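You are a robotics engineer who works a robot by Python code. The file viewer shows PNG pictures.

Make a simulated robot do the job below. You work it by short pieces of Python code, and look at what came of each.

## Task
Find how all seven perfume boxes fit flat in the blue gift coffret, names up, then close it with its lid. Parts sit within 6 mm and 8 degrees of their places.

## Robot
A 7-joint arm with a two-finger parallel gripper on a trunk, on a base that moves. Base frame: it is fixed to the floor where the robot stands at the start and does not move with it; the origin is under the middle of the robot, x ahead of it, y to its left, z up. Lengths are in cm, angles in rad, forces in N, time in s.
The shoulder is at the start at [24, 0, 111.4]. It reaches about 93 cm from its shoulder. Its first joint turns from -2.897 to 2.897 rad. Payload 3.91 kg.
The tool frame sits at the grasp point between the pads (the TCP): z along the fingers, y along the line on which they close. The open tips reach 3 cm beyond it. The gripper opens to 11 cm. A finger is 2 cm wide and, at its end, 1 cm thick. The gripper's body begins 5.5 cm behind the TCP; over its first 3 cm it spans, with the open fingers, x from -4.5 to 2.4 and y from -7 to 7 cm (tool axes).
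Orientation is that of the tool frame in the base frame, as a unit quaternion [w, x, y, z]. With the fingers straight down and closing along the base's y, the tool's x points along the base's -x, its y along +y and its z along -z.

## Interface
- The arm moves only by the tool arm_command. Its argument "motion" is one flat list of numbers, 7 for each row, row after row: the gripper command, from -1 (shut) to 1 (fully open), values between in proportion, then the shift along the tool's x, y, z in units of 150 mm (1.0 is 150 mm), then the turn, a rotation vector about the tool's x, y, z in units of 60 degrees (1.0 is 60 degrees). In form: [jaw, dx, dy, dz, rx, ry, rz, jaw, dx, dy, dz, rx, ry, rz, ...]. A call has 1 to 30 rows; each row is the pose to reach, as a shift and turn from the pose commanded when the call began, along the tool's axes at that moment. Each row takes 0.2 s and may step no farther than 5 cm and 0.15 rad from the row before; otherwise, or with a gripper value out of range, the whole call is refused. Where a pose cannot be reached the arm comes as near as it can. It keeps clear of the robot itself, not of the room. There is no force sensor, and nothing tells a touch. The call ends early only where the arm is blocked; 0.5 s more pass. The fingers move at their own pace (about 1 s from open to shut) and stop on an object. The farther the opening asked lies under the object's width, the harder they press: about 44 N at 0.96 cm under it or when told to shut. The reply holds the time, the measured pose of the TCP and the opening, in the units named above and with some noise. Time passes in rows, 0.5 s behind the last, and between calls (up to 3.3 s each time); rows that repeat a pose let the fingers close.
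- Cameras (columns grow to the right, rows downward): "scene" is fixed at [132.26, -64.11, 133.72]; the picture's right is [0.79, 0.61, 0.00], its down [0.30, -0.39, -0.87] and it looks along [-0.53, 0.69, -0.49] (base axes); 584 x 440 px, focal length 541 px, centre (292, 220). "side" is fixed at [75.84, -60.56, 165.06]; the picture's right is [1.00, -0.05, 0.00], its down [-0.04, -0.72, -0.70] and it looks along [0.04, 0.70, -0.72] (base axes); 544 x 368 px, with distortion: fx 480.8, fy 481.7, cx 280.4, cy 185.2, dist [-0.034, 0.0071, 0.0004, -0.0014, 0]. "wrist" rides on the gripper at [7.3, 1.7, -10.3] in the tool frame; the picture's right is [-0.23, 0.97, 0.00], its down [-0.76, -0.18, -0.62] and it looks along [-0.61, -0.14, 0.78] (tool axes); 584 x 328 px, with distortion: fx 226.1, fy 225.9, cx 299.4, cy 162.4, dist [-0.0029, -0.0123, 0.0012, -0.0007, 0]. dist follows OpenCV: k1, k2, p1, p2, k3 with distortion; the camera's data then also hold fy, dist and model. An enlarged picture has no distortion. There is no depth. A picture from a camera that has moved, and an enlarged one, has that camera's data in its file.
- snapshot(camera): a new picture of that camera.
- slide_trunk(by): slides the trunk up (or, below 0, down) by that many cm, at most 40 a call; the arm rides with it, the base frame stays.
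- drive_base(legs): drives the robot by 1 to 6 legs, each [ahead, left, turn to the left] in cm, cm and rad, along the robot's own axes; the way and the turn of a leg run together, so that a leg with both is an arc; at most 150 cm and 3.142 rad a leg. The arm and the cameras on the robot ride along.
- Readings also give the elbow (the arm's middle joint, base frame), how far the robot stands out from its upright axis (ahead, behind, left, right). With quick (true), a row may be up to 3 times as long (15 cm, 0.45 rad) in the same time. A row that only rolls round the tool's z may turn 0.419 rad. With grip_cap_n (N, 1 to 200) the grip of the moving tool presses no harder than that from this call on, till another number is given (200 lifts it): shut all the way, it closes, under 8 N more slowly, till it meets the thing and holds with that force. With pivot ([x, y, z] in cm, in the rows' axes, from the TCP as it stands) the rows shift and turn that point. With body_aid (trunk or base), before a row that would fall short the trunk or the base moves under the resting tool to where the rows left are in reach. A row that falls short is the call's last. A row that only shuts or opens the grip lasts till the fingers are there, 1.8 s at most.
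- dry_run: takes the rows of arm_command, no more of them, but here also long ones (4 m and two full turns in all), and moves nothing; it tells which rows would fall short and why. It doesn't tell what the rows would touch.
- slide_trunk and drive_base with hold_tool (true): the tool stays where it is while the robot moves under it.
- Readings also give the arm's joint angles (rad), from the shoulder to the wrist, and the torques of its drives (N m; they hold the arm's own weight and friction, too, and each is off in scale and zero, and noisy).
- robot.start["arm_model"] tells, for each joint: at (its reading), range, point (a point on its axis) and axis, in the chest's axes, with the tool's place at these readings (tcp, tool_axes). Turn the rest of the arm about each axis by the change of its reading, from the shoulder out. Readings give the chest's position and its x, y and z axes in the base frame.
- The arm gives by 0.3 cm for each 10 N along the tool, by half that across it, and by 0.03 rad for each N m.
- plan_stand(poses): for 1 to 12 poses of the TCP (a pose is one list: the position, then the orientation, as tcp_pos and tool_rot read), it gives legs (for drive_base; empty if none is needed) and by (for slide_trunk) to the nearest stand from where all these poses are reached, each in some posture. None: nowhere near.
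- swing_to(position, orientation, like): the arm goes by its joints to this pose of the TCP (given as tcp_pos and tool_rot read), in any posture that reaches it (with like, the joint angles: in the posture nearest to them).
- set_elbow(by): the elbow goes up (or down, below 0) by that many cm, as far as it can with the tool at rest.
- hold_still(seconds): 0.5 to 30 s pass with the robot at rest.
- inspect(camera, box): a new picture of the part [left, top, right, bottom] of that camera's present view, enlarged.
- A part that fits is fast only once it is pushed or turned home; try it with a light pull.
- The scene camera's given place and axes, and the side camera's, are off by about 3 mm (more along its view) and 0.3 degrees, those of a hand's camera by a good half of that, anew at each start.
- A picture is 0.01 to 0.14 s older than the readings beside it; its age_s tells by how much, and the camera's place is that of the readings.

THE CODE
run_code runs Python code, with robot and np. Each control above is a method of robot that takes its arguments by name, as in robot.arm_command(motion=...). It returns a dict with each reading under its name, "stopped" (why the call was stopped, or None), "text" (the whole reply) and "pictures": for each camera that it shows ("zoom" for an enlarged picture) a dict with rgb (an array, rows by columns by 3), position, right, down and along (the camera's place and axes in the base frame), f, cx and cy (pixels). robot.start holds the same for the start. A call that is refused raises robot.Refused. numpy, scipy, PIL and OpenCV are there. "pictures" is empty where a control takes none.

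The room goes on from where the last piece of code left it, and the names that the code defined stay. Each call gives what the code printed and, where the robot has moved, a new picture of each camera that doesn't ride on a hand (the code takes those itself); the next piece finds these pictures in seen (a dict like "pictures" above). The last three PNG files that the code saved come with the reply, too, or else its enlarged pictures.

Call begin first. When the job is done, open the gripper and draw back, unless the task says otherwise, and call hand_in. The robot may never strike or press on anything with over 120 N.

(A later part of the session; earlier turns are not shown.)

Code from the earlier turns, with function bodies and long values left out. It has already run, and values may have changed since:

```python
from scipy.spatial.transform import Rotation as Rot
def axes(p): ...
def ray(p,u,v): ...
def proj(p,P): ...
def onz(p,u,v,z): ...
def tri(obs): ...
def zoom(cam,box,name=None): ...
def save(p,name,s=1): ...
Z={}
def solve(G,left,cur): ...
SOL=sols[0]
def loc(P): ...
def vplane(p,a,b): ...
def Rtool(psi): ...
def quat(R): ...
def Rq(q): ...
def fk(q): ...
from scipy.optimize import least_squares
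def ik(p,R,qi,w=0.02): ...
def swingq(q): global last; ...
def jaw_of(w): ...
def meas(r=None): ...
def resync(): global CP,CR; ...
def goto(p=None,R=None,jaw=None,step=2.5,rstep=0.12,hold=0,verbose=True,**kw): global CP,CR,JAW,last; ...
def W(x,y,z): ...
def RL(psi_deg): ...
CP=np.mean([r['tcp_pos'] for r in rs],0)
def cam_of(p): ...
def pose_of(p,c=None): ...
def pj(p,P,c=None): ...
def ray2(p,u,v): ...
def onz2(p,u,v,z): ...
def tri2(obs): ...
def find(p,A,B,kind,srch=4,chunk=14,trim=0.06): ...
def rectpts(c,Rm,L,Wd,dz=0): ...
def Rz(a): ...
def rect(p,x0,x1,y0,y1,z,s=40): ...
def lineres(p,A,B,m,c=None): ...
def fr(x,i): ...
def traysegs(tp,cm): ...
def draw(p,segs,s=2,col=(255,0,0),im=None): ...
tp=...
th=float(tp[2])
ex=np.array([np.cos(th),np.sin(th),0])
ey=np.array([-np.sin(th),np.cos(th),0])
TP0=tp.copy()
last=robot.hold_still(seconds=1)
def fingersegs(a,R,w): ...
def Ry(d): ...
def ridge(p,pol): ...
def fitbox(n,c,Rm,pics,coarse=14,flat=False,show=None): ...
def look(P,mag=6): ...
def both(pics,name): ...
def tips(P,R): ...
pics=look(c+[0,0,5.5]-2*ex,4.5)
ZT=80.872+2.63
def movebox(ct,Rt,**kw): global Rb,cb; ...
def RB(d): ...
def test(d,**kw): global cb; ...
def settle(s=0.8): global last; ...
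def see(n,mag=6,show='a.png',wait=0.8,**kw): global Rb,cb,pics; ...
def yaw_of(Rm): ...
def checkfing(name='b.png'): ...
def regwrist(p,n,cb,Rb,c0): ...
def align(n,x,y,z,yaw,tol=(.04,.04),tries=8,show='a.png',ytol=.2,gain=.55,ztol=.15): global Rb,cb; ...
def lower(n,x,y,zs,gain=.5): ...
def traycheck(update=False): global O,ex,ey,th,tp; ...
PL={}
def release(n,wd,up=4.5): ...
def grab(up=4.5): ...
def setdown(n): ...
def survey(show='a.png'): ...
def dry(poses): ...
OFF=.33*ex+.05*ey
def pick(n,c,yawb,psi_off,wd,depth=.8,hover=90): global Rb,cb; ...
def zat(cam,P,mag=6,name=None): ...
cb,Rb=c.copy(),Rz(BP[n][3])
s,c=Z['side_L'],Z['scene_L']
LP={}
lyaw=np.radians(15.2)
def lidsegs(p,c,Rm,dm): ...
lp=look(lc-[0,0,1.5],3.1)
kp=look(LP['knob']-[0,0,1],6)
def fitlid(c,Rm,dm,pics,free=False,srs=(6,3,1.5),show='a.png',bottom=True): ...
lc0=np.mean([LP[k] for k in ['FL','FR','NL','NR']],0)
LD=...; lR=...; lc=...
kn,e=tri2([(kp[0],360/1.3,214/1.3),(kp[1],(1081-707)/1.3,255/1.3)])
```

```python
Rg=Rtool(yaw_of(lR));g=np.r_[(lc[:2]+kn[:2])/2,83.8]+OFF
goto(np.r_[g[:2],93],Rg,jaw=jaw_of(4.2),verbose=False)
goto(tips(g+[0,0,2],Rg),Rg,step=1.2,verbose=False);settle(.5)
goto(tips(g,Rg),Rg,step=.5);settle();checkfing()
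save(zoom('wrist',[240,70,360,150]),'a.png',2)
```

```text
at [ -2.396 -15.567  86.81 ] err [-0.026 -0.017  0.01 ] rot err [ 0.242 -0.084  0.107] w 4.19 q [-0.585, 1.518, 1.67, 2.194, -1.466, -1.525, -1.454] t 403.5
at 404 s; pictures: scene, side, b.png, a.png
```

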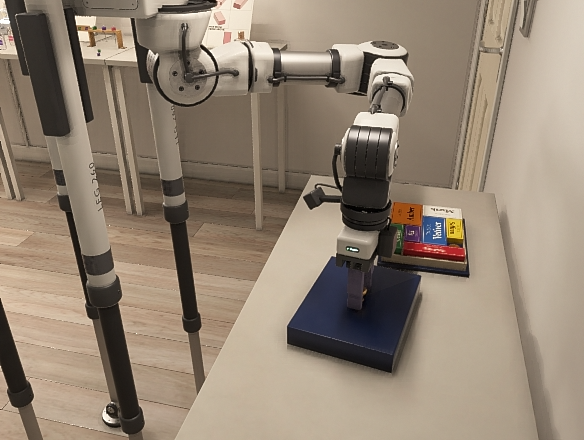

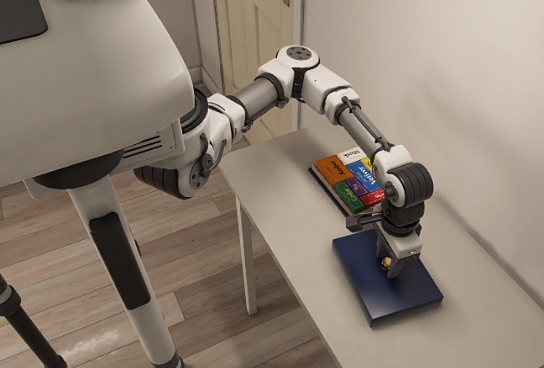

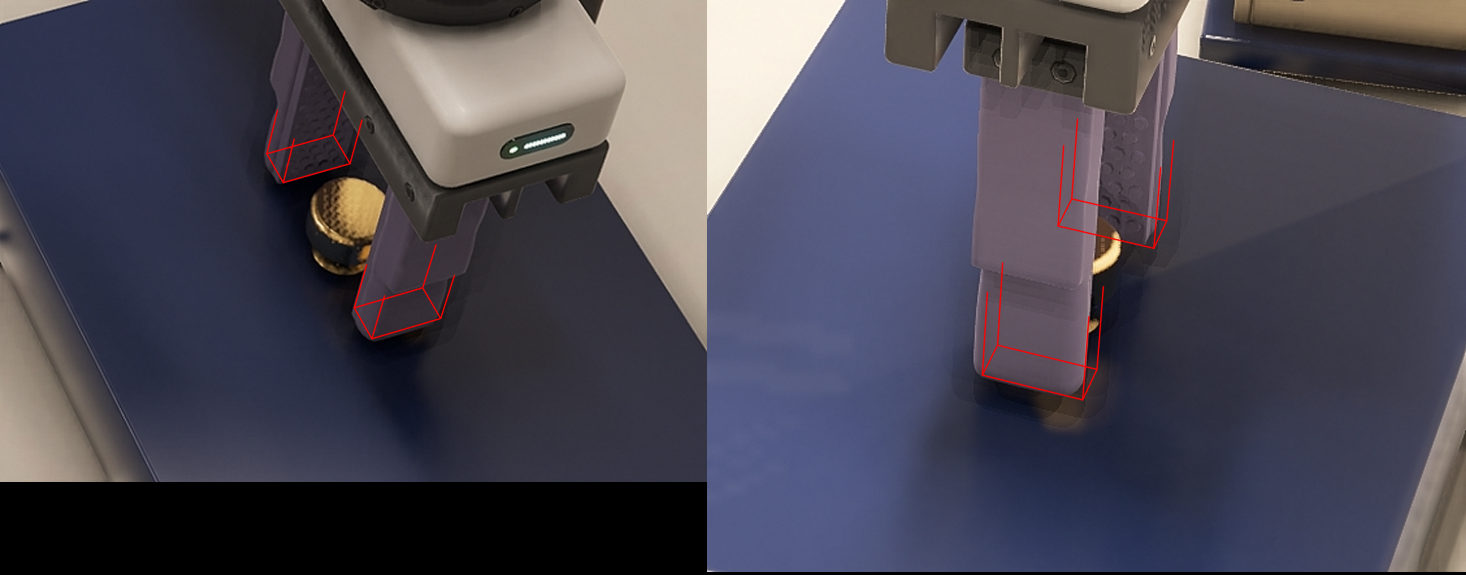

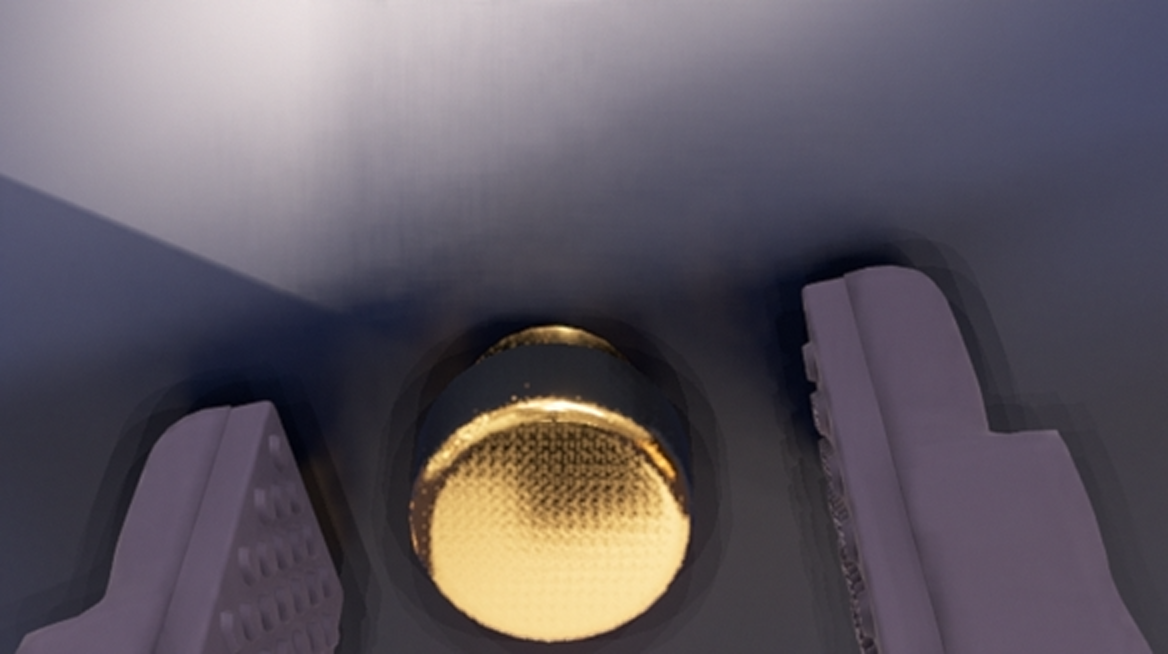

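```python
def seel(wait=.8,**kw):
    global cb,Rb,pics
    if wait: settle(wait)
    pics=look(cb-[0,0,1.8],3.2);cb,Rb,_=fitlid(cb,Rb,LD,pics,**kw)
cb,Rb=lc.copy(),lR.copy()
goto(CP-.1*ex,verbose=False)
goto(jaw=-1,hold=3,grip_cap_n=40);seel(show=None)
movebox(cb+[0,0,1.5],Rb,step=.3);seel()
```

```text
at [ -2.552 -15.474  86.82 ] err [-0.115  0.044  0.02 ] rot err [0.227 0.03  0.107] w 2.07 q [-0.585, 1.518, 1.67, 2.196, -1.466, -1.527, -1.457] t 406.3
lid top [ -2.685 -15.616  83.372] yaw -9.22 lean -0.01 -0.01  n 104 med 0.04 in 0.93
at [ -2.462 -15.493  88.29 ] err [-0.025  0.064 -0.01 ] rot err [0.227 0.03  0.107] w 2.07 q [-0.586, 1.532, 1.634, 2.199, -1.499, -1.548, -1.456] t 408.4
lid top [ -2.585 -15.6    84.846] yaw -9.22 lean 0.14 -0.07  n 99 med 0.08 in 0.93
at 409 s; pictures: scene, side, a.png
```

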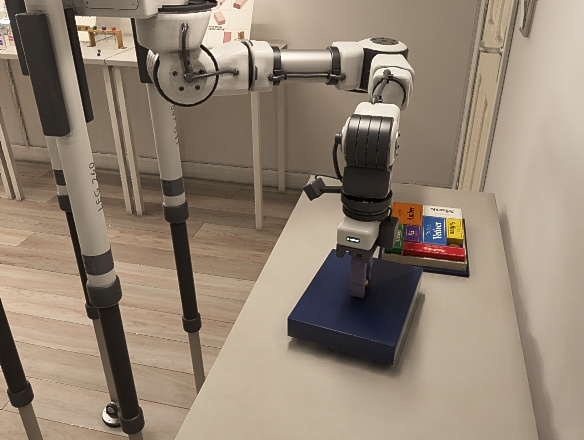

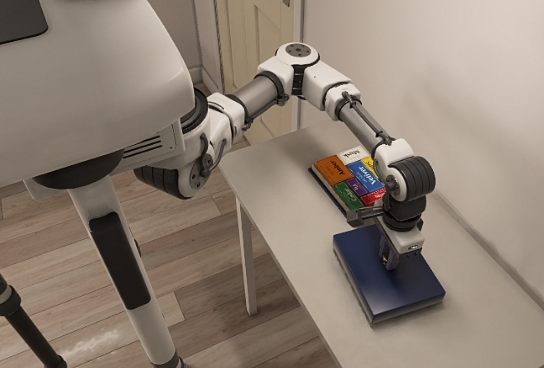

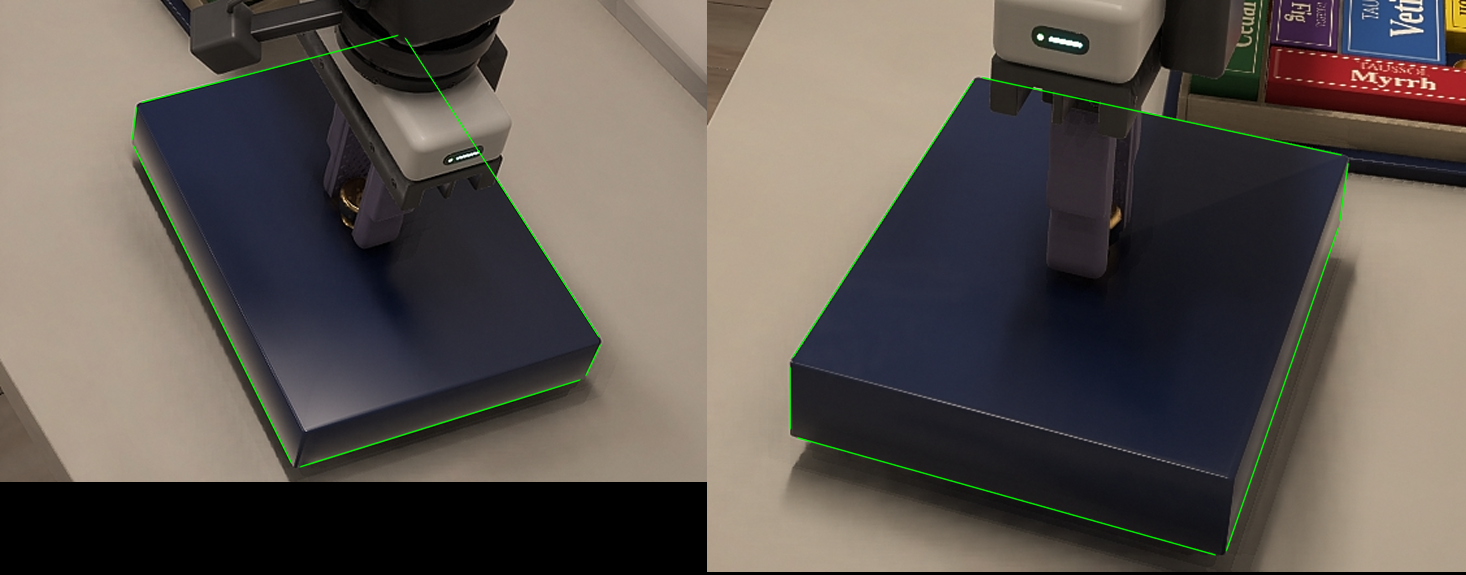

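```python
ZL=80.875+3.3
movebox(np.r_[cb[:2],88.6],Rb,step=.8,verbose=False)
movebox(W(6.75,9,88.6),RB(0),step=1.3,rstep=.03)
seel(srs=(8,4,2,1.5))
def alignl(z,tol=.04,tries=7,ytol=.27):
    for i in range(tries):
        seel()
        e=np.array([6.75,9,z])-loc(cb);D=Rot.from_matrix(RB(0)@Rb.T).as_rotvec()
        if (abs(e[:2])<tol).all() and abs(e[2])<.12 and abs(np.degrees(D[2]))<ytol and max(abs(np.degrees(D[:2])))<.45: return True
        if i==tries-1: break
        if np.linalg.norm(e)>1.5 or np.degrees(np.linalg.norm(D))>4: print('too far off',e);return False
        if max(abs(np.degrees(D[:2])))<.3: D[:2]=0
        if abs(np.degrees(D[2]))<ytol*.8: D[2]=0
        e=e*np.where(abs(e)>.2,.9,.55)
        movebox(cb+e[0]*ex+e[1]*ey+[0,0,e[2]],Rot.from_rotvec(D).as_matrix()@Rb,step=.3,verbose=False)
    return False
```

```text
at [ 6.74   9.142 92.08 ] err [-0.136  0.03   0.025] rot err [ 0.023 -0.068  0.089] w 2.07 q [-1.157, 1.539, 1.566, 2.053, -1.541, -1.588, -0.897] t 415.4
lid top [ 6.48   9.009 88.649] yaw -0.01 lean -0.15 0.14  n 107 med 0.07 in 0.99
at 416 s; pictures: scene, side, a.png
```

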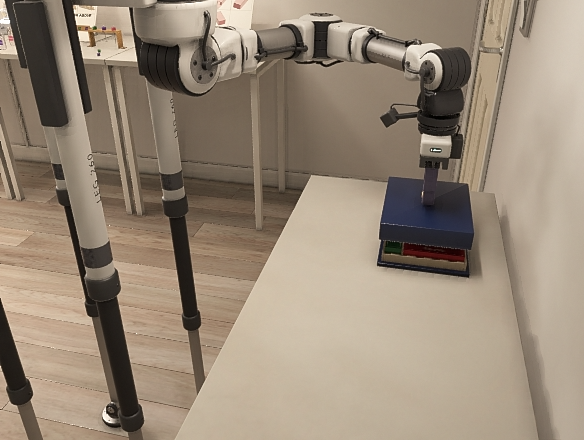

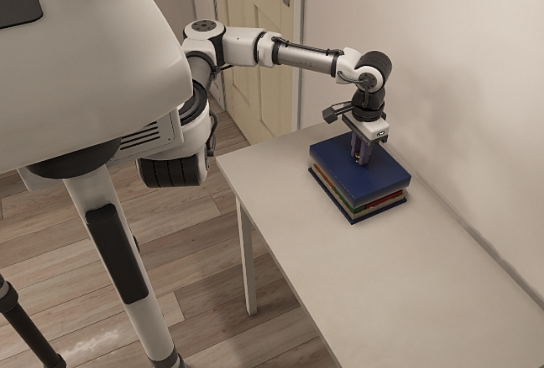

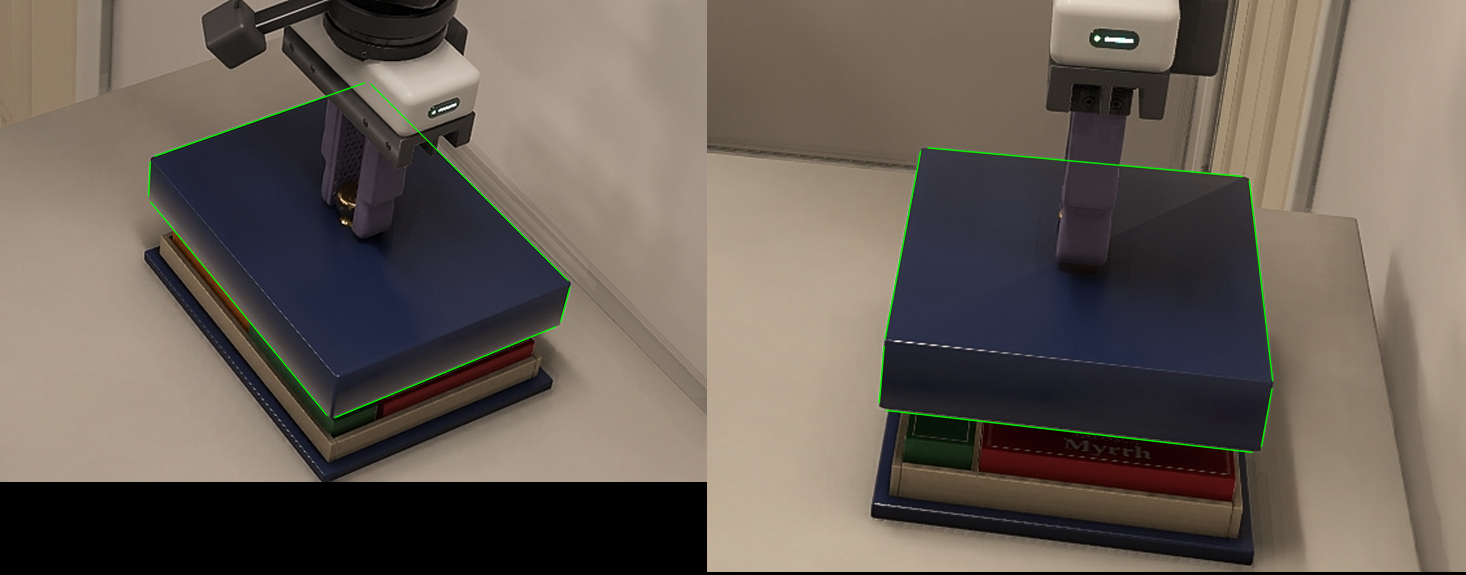

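```python
movebox(W(6.75,9,87.3),Rb,step=.4,verbose=False)
if alignl(87.2,tol=.1):
    movebox(W(6.75,9,ZL+1.85),Rb,step=.3,verbose=False)
    print(alignl(ZL+1.8))
traycheck();print(last['joint torques'])
```

```text
lid top [ 6.855  8.986 87.269] yaw -0.00 lean -0.16 0.17  n 106 med 0.07 in 0.99
lid top [ 6.762  8.954 87.21 ] yaw 0.00 lean -0.13 0.15  n 106 med 0.07 in 1.00
lid top [ 6.799  8.965 86.001] yaw -0.02 lean -0.11 -0.24  n 105 med 0.11 in 0.90
lid top [ 6.783  9.06  85.94 ] yaw -0.01 lean -0.10 -0.22  n 106 med 0.09 in 0.91
lid top [ 6.718  8.943 85.987] yaw -0.01 lean -0.11 -0.17  n 107 med 0.11 in 0.90
lid top [ 6.701  9.039 85.924] yaw -0.01 lean -0.11 -0.15  n 106 med 0.10 in 0.92
lid top [ 6.807  9.061 85.948] yaw -0.02 lean -0.11 -0.25  n 104 med 0.10 in 0.89
lid top [ 6.744  8.941 85.994] yaw -0.01 lean -0.11 -0.19  n 107 med 0.10 in 0.91
lid top [ 6.731  9.04  85.997] yaw -0.02 lean -0.09 -0.38  n 103 med 0.10 in 0.90
True
tray shift [ 0.004 -0.005] deg 0.03
[0.12, 14.49, -8.48, 0.48, -0.04, 0.06, -0.08]
at 429 s; pictures: scene, side, a.png
```

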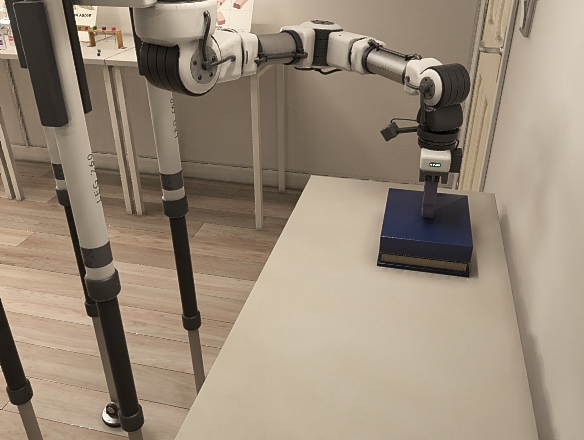

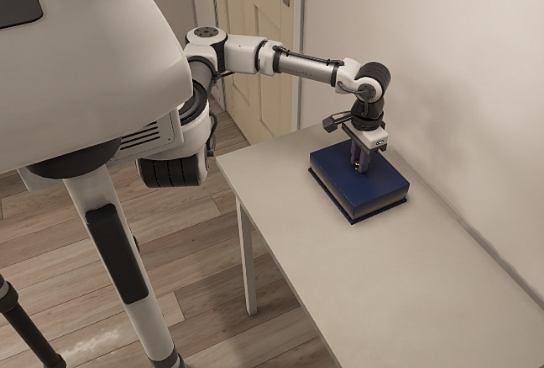

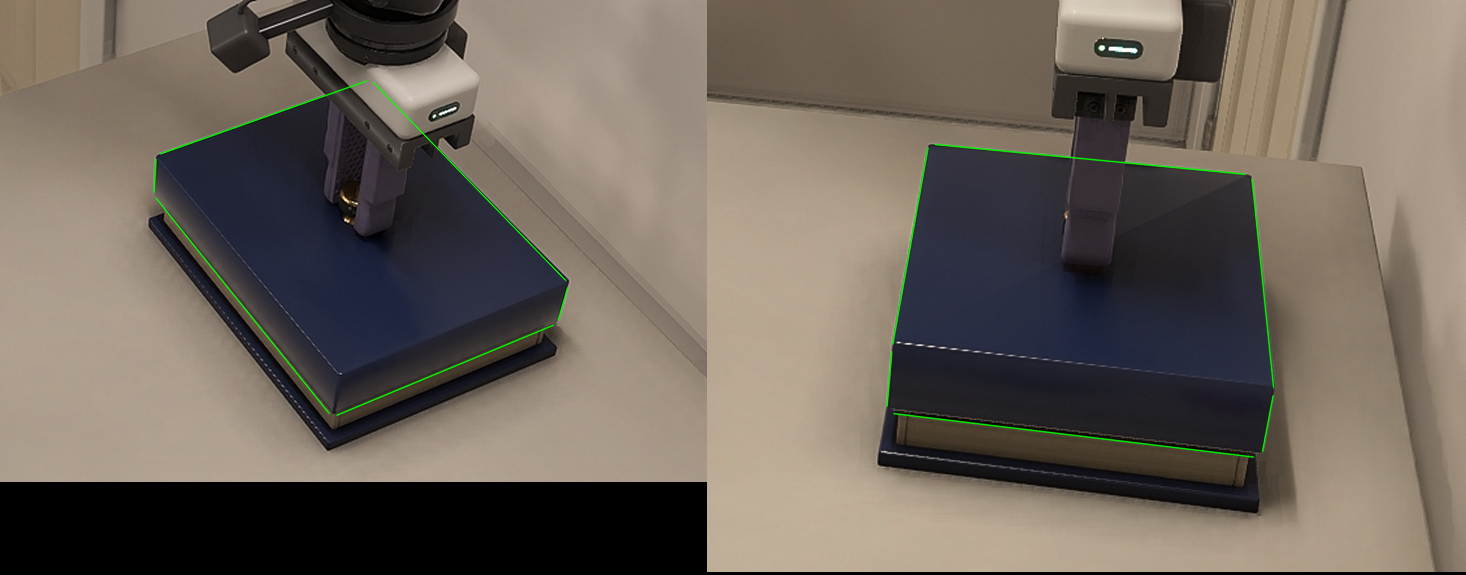

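```python
seel(bottom=False,srs=(4,2,1.5));seel(bottom=False,srs=(3,2,1.5))
both(look(W(6.75,-.5,82),6),'b.png')
```

```text
lid top [ 6.723  9.057 86.103] yaw 0.01 lean -0.11 0.31  n 84 med 0.04 in 1.00
lid top [ 6.726  9.057 86.103] yaw 0.01 lean -0.11 0.29  n 85 med 0.03 in 0.99
at 431 s; pictures: scene, side, a.png, b.png
```

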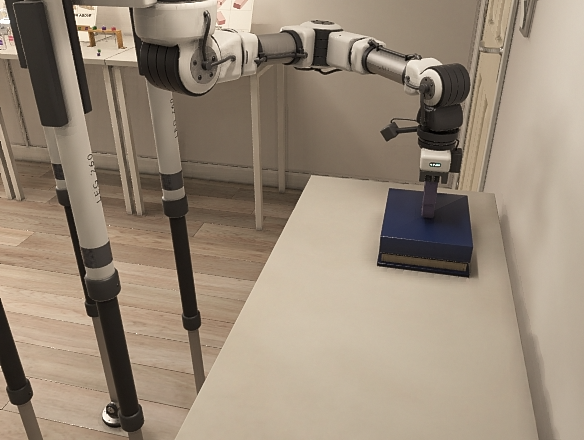

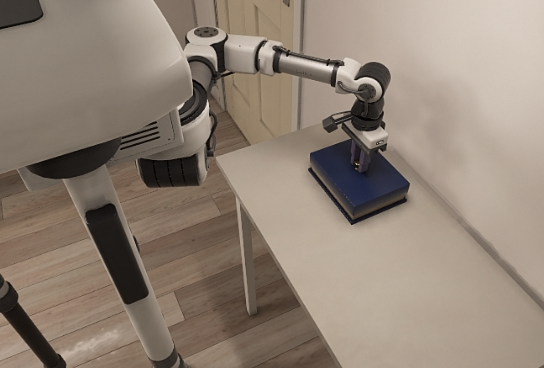

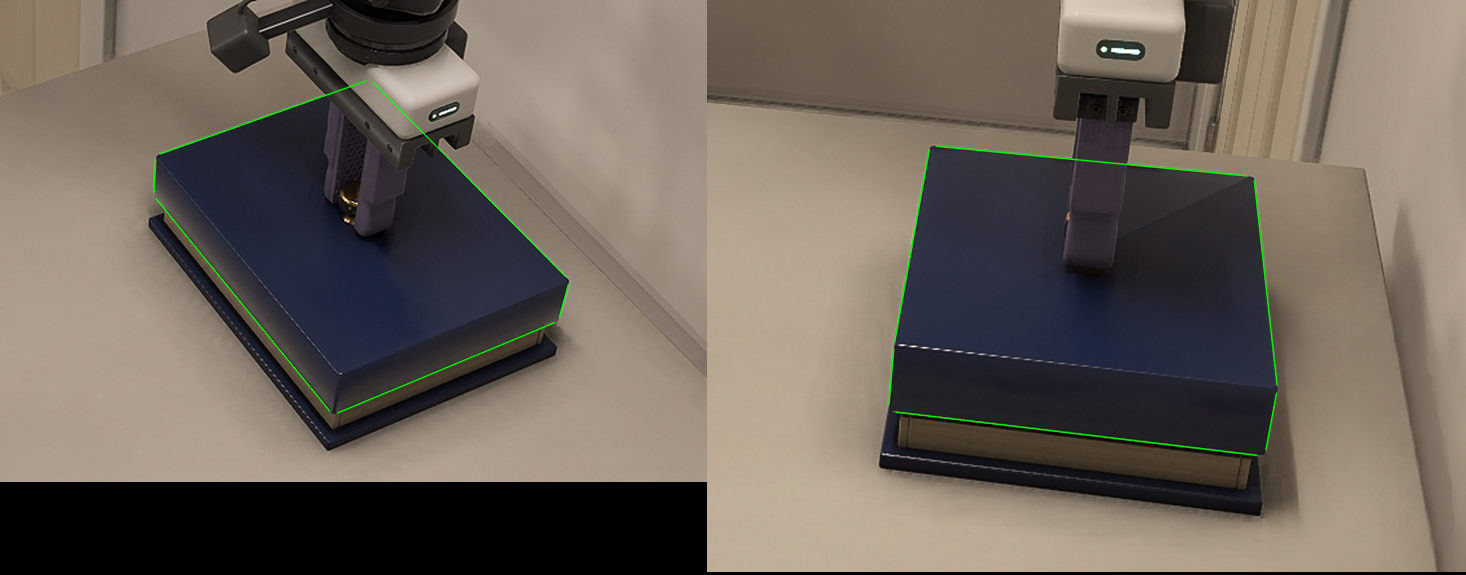

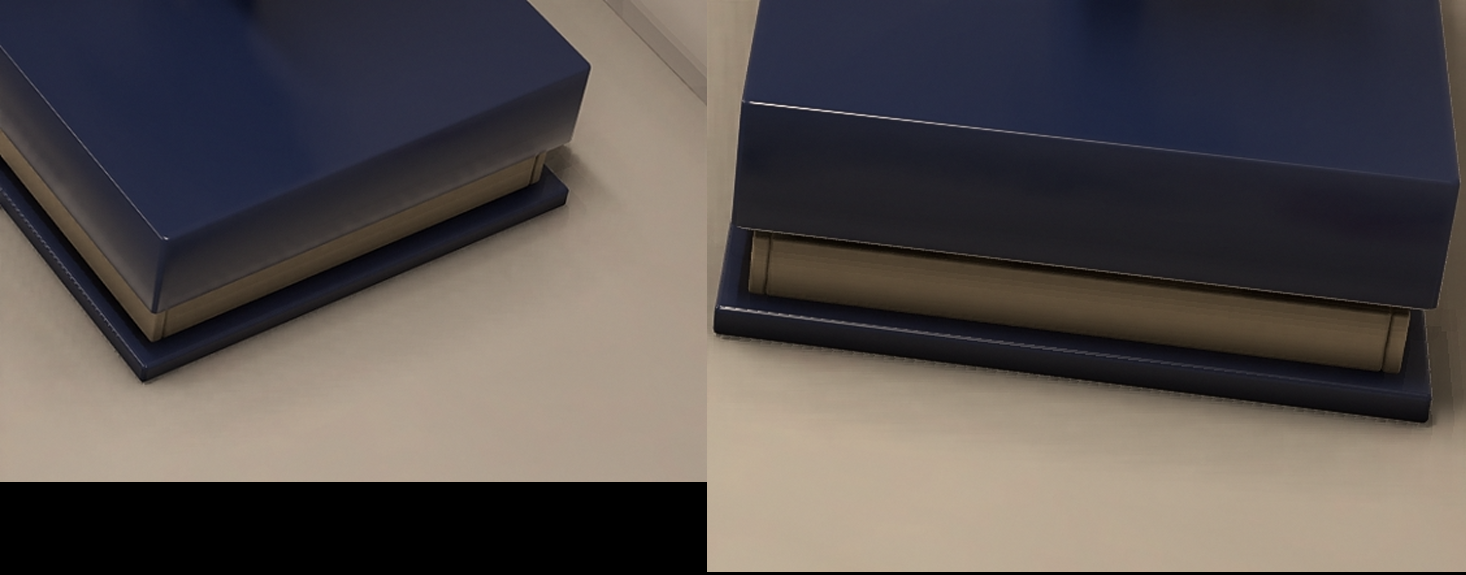

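```python
for z in [ZL+1.6,ZL+1.25,ZL+.85,ZL+.45,ZL+.15]:
    cl=loc(cb);movebox(W(cl[0]+.4*(6.75-cl[0]),cl[1]+.4*(9-cl[1]),z),Rb,step=.15,verbose=False)
    seel(bottom=False,srs=(3,2,1.5));print('   want %.2f'%z,last['joint torques'],'tcp-lid %.2f'%(meas()[0][2]-cb[2]))
    if cb[2]-z>.17 or np.degrees(np.arccos(Rb[2,2]))>1.0: print('does not follow');break
both(look(W(6.75,-.5,82),6),'b.png')
```

```text
lid top [ 6.731  9.054 85.833] yaw 0.01 lean -0.12 0.32  n 84 med 0.04 in 1.00
   want 85.77 [-0.48, 14.62, -8.68, 0.72, 0.04, 0.03, -0.03] tcp-lid 3.43
lid top [ 6.743  8.962 85.39 ] yaw 0.01 lean -0.11 0.32  n 84 med 0.03 in 1.00
   want 85.42 [-0.11, 14.41, -8.65, 0.78, 0.0, -0.02, -0.11] tcp-lid 3.27
lid top [ 6.76   8.962 84.921] yaw -0.00 lean -0.11 0.31  n 83 med 0.04 in 0.99
   want 85.02 [0.22, 14.42, -8.75, 0.57, -0.01, -0.02, -0.15] tcp-lid 3.43
lid top [ 6.757  9.051 84.687] yaw -0.00 lean -0.11 0.32  n 84 med 0.05 in 0.98
   want 84.62 [-0.03, 14.6, -8.9, 1.33, -0.02, 0.07, -0.13] tcp-lid 3.32
lid top [ 6.788  8.953 84.357] yaw -0.01 lean -0.12 0.32  n 85 med 0.05 in 0.95
   want 84.33 [0.11, 14.31, -8.65, 1.14, 0.02, 0.02, -0.12] tcp-lid 3.34
at 439 s; pictures: scene, side, a.png, b.png
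```

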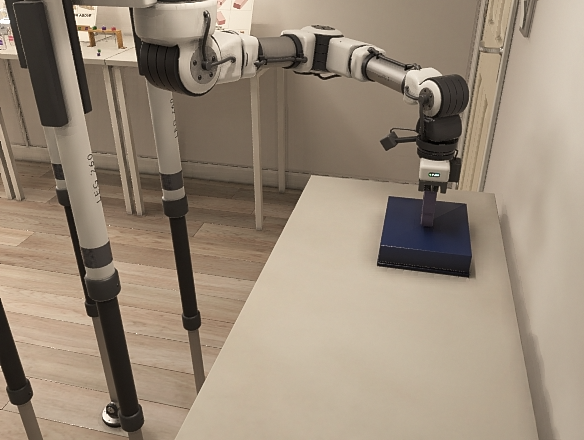

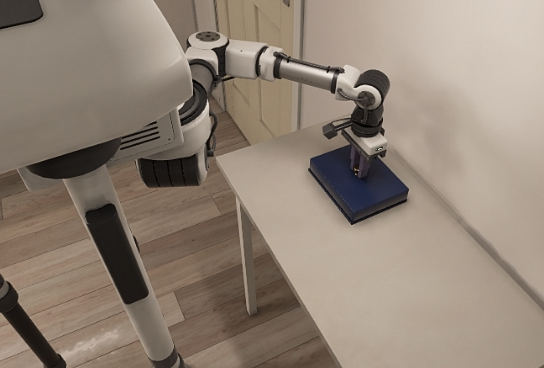

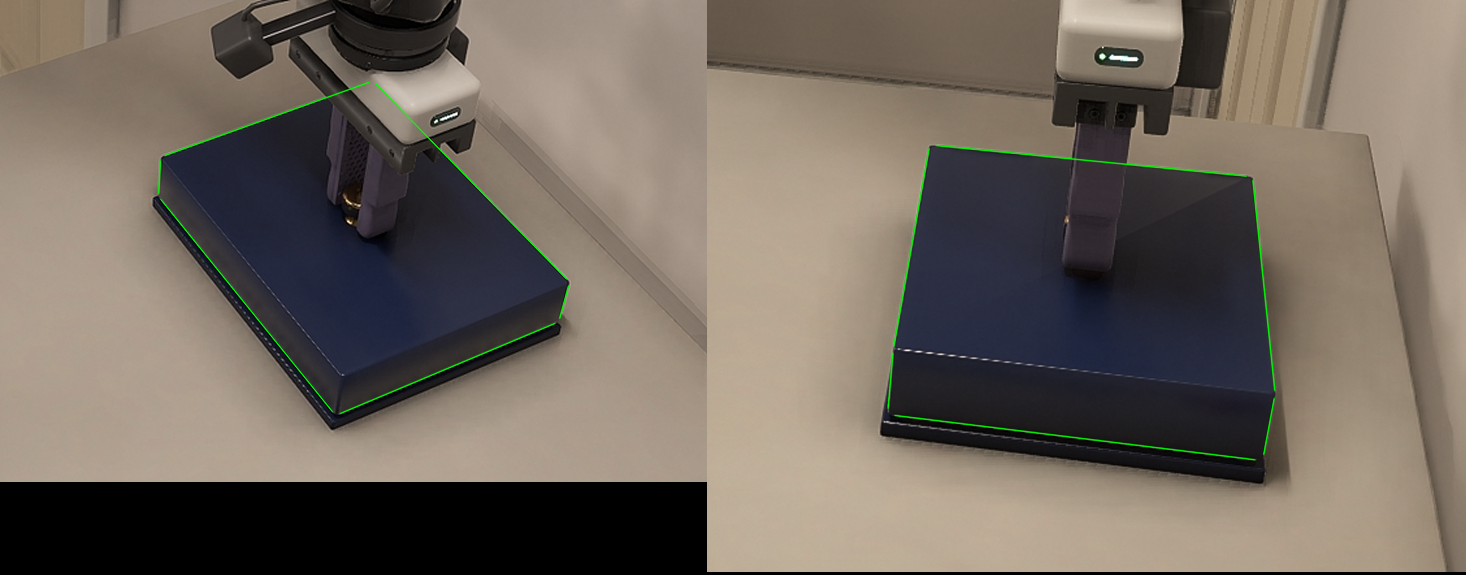

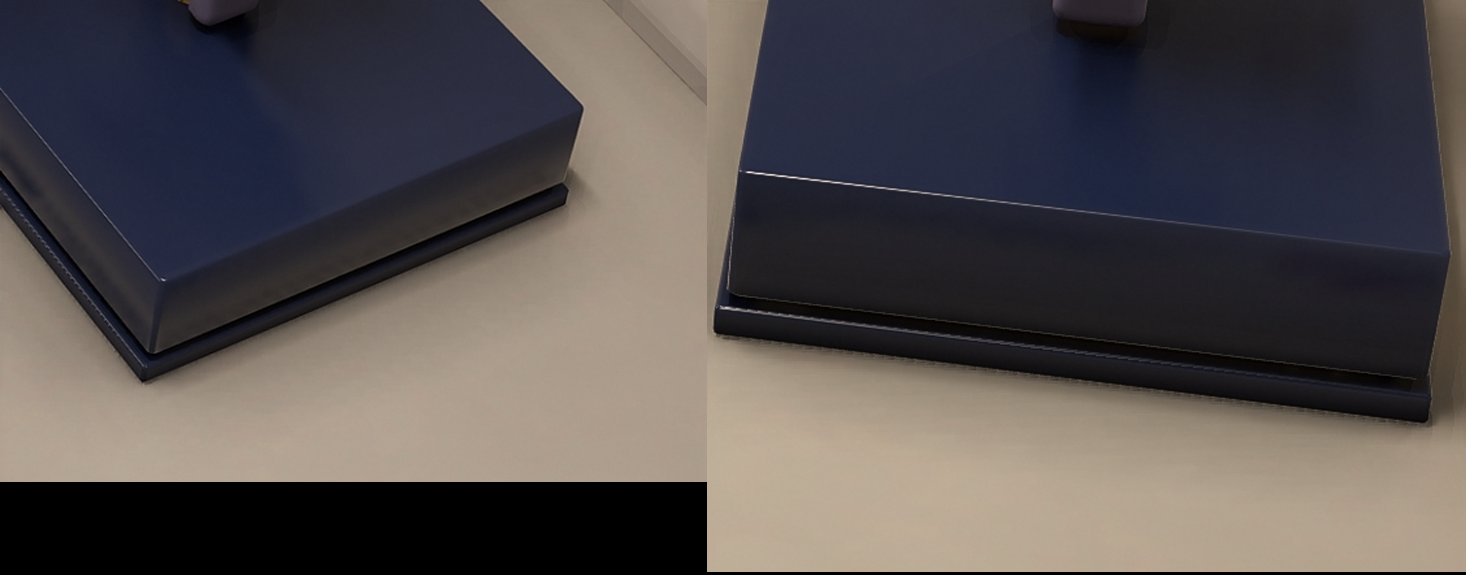

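```python
for dz in (.25,.3):
    goto(CP-[0,0,dz],step=.1);cb[2]=max(cb[2]-dz,ZL)
    seel(bottom=False,srs=(3,2,1.5));print(last['joint torques'])
both(look(W(6.75,-.5,82),6),'b.png')
```

```text
at [ 7.03   9.176 87.55 ] err [-0.052  0.098  0.046] rot err [ 0.247 -0.019  0.065] w 2.07 q [-1.152, 1.475, 1.648, 2.033, -1.445, -1.545, -0.89] t 439.7
lid top [ 6.772  9.051 84.172] yaw -0.04 lean -0.02 0.08  n 86 med 0.04 in 0.97
[-0.37, 13.97, -8.34, 0.61, -0.05, -0.04, -0.14]
at [ 7.034  9.185 87.53 ] err [-0.052  0.108  0.326] rot err [ 0.247 -0.019  0.065] w 2.07 q [-1.15, 1.48, 1.656, 2.032, -1.445, -1.536, -0.89] t 441.4
lid top [ 6.775  9.058 84.163] yaw -0.02 lean -0.01 0.05  n 85 med 0.05 in 0.98
[-0.11, 12.26, -5.21, 0.51, 0.08, 0.13, -0.14]
at 442 s; pictures: scene, side, a.png, b.png
```

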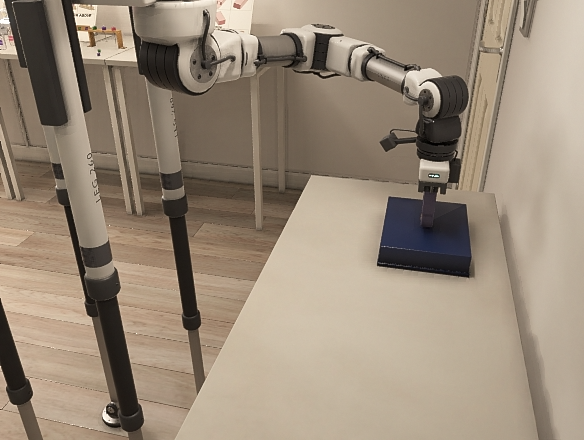

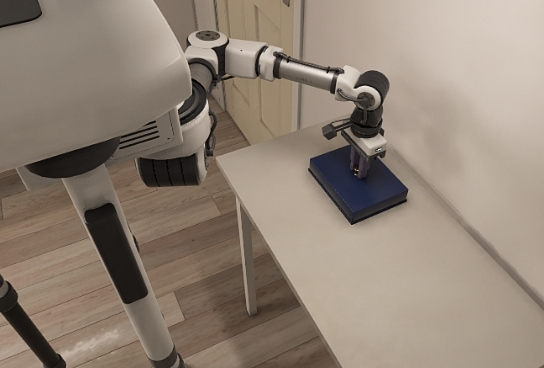

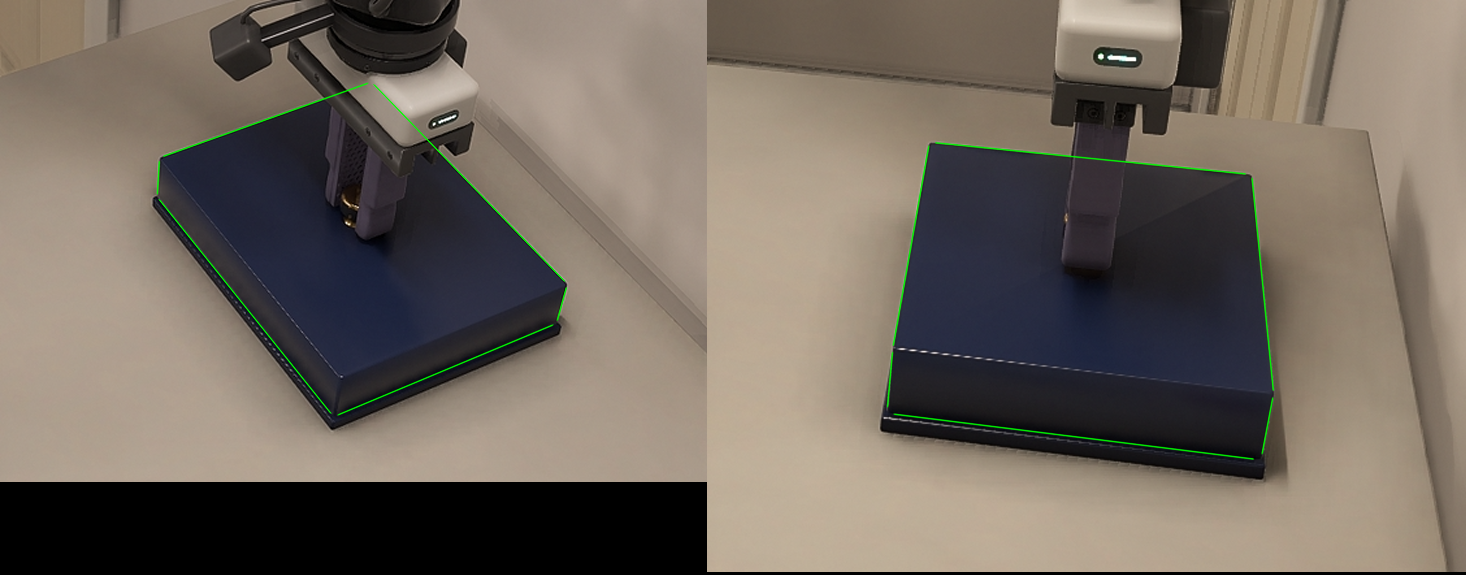

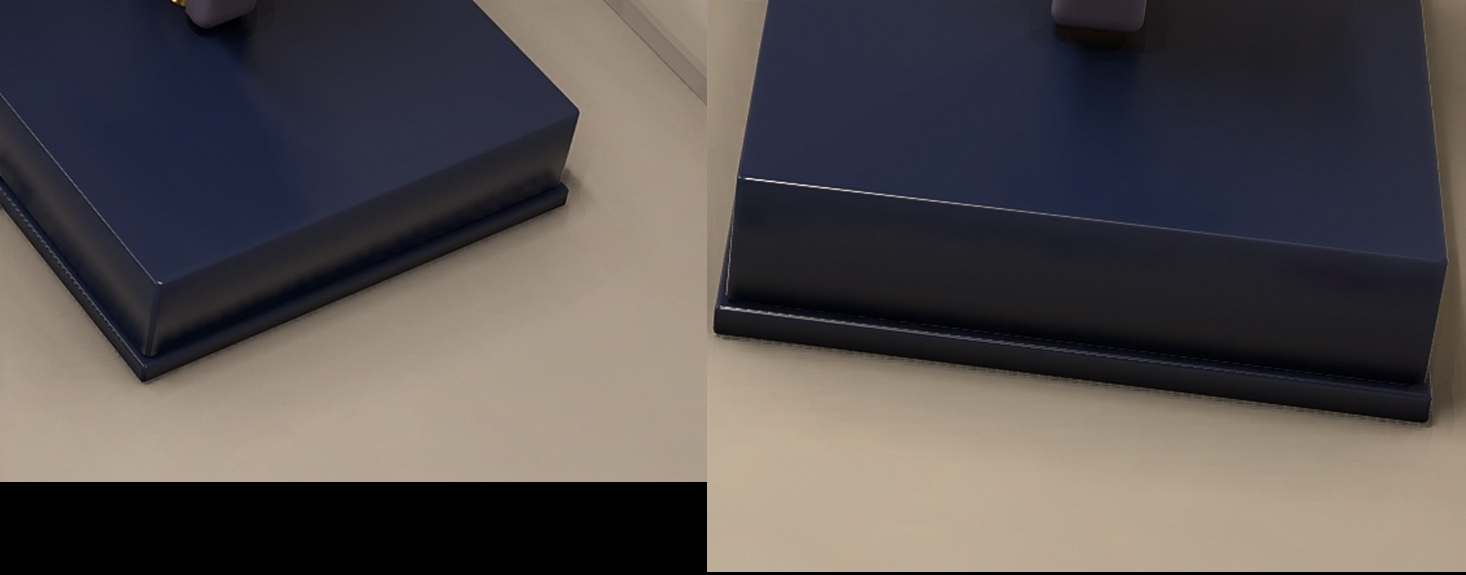

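```python
goto(CP+[0,0,.26],step=.1,verbose=False)
goto(jaw=jaw_of(5),hold=4,verbose=False)
goto(CP+[0,0,5],step=1,verbose=False)
goto(W(2,9,106),RL(0),jaw=1,verbose=False)
save(robot.snapshot(camera='wrist')['pictures']['wrist'],'b.png',2)
goto(W(-6,22,108),RL(0))
seel(wait=2,bottom=False,srs=(3,2,1.5),show=None);both(pics,'a.png')
print('tray moved since the start (cm, deg):',tp[:2]-TP0[:2],np.degrees(tp[2]-TP0[2]));print(last['text'])
```

```text
at [ -6.1    22.338 107.86 ] err [-0.23   0.267 -0.14 ] rot err [-0.   -0.    0.21] w 10.97 q [-1.709, 1.792, 1.22, 2.206, -1.96, -1.709, -0.567] t 449.7
lid top [ 6.742  8.989 84.164] yaw -0.02 lean -0.02 0.05  n 92 med 0.05 in 0.99
tray moved since the start (cm, deg): [ 0.064 -0.021] 0.04444629613598664
time_s: 451.7
tcp_pos: [81.46, 27.45, 107.86]
tool_rot: [-0.001, -0.212, 0.977, 0.001]
width: 10.97
joint angles: [-1.707, 1.794, 1.222, 2.206, -1.96, -1.71, -0.569]
joint torques: [0.49, 11.95, -7.27, -2.74, 0.03, 0.01, -0.09]
elbow: [46.19, 29.5, 122.22]
trunk travel left (down, up): [-64.6, 3.6]
robot x, y, heading: [39.51, -12.28, 0.425]
stands out: [59.3, 34.0, 42.4, 34.0]
chest position: [52.52, -6.19, 112.97]
chest axes: [[0.9117, 0.4108, 0.0], [-0.4108, 0.9117, 0.0], [0.0, 0.0, 1.0]]
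at 452 s; pictures: scene, side, b.png, a.png
```

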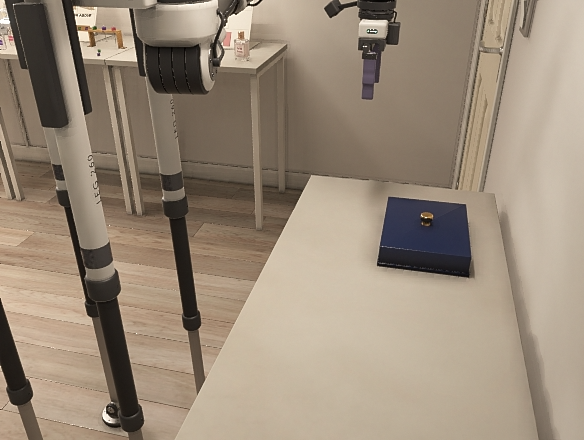

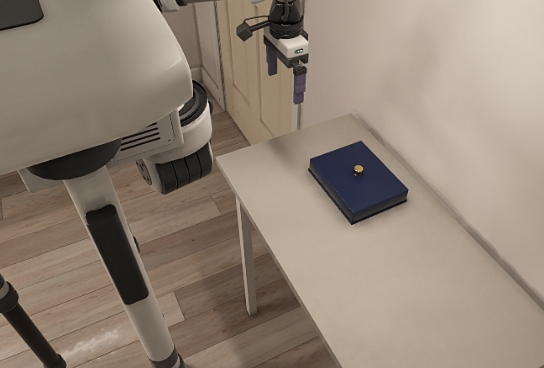

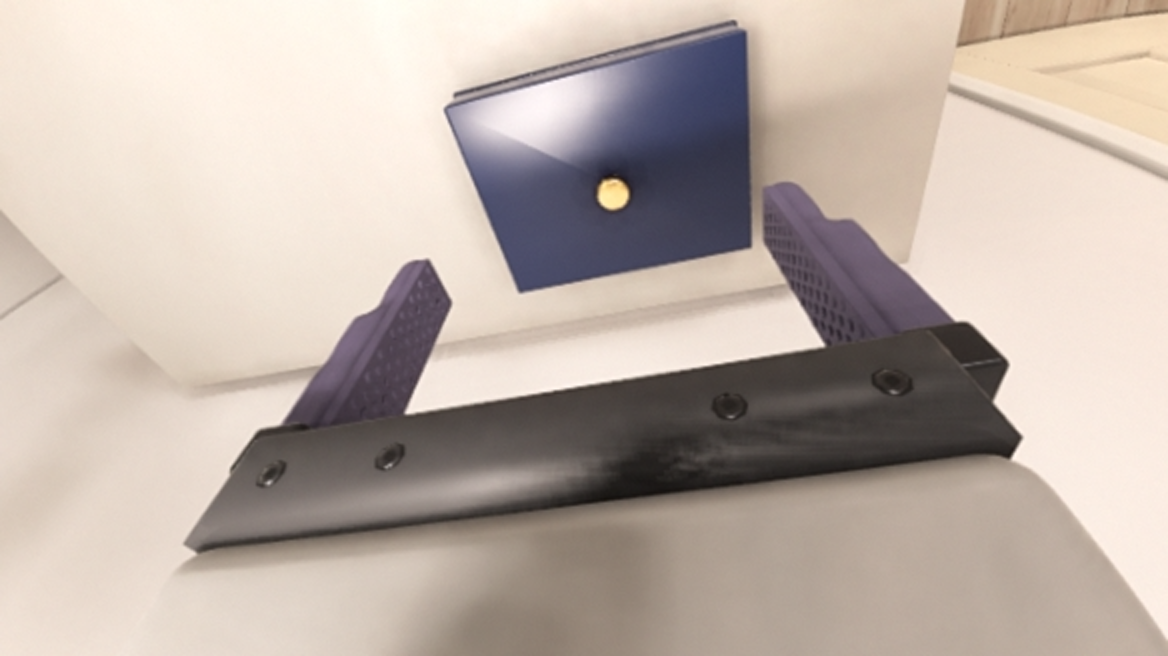

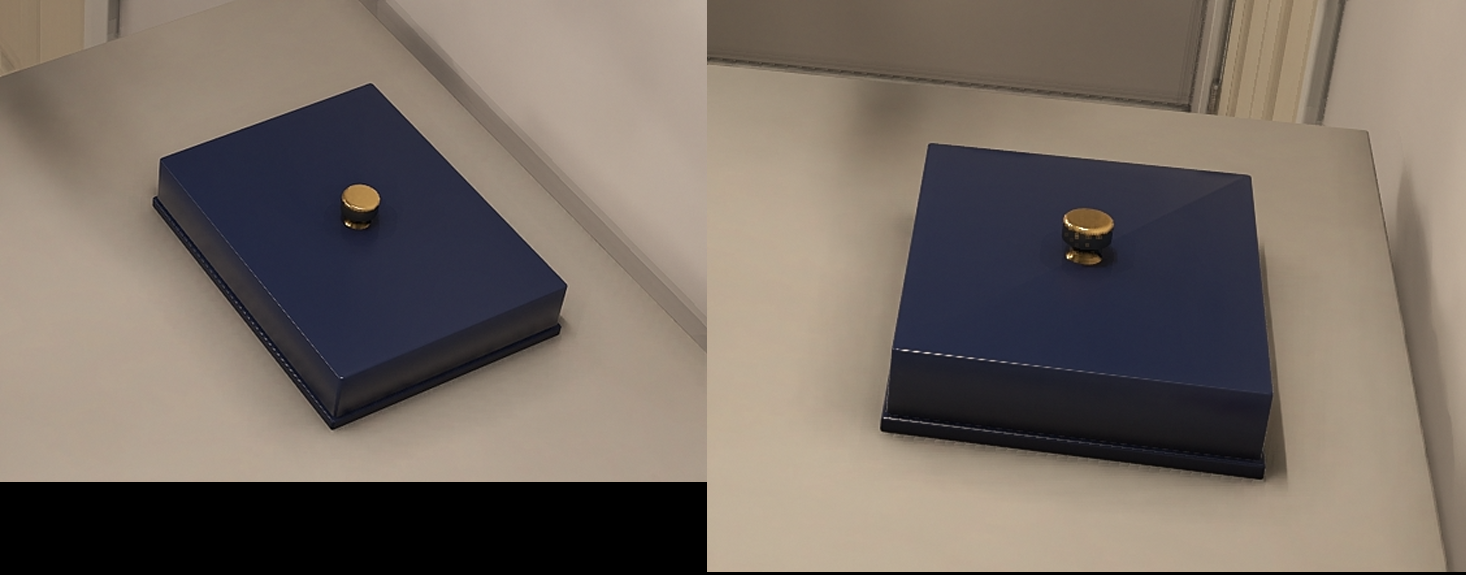

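Request:
hand_in()

```text
Handed in.
```

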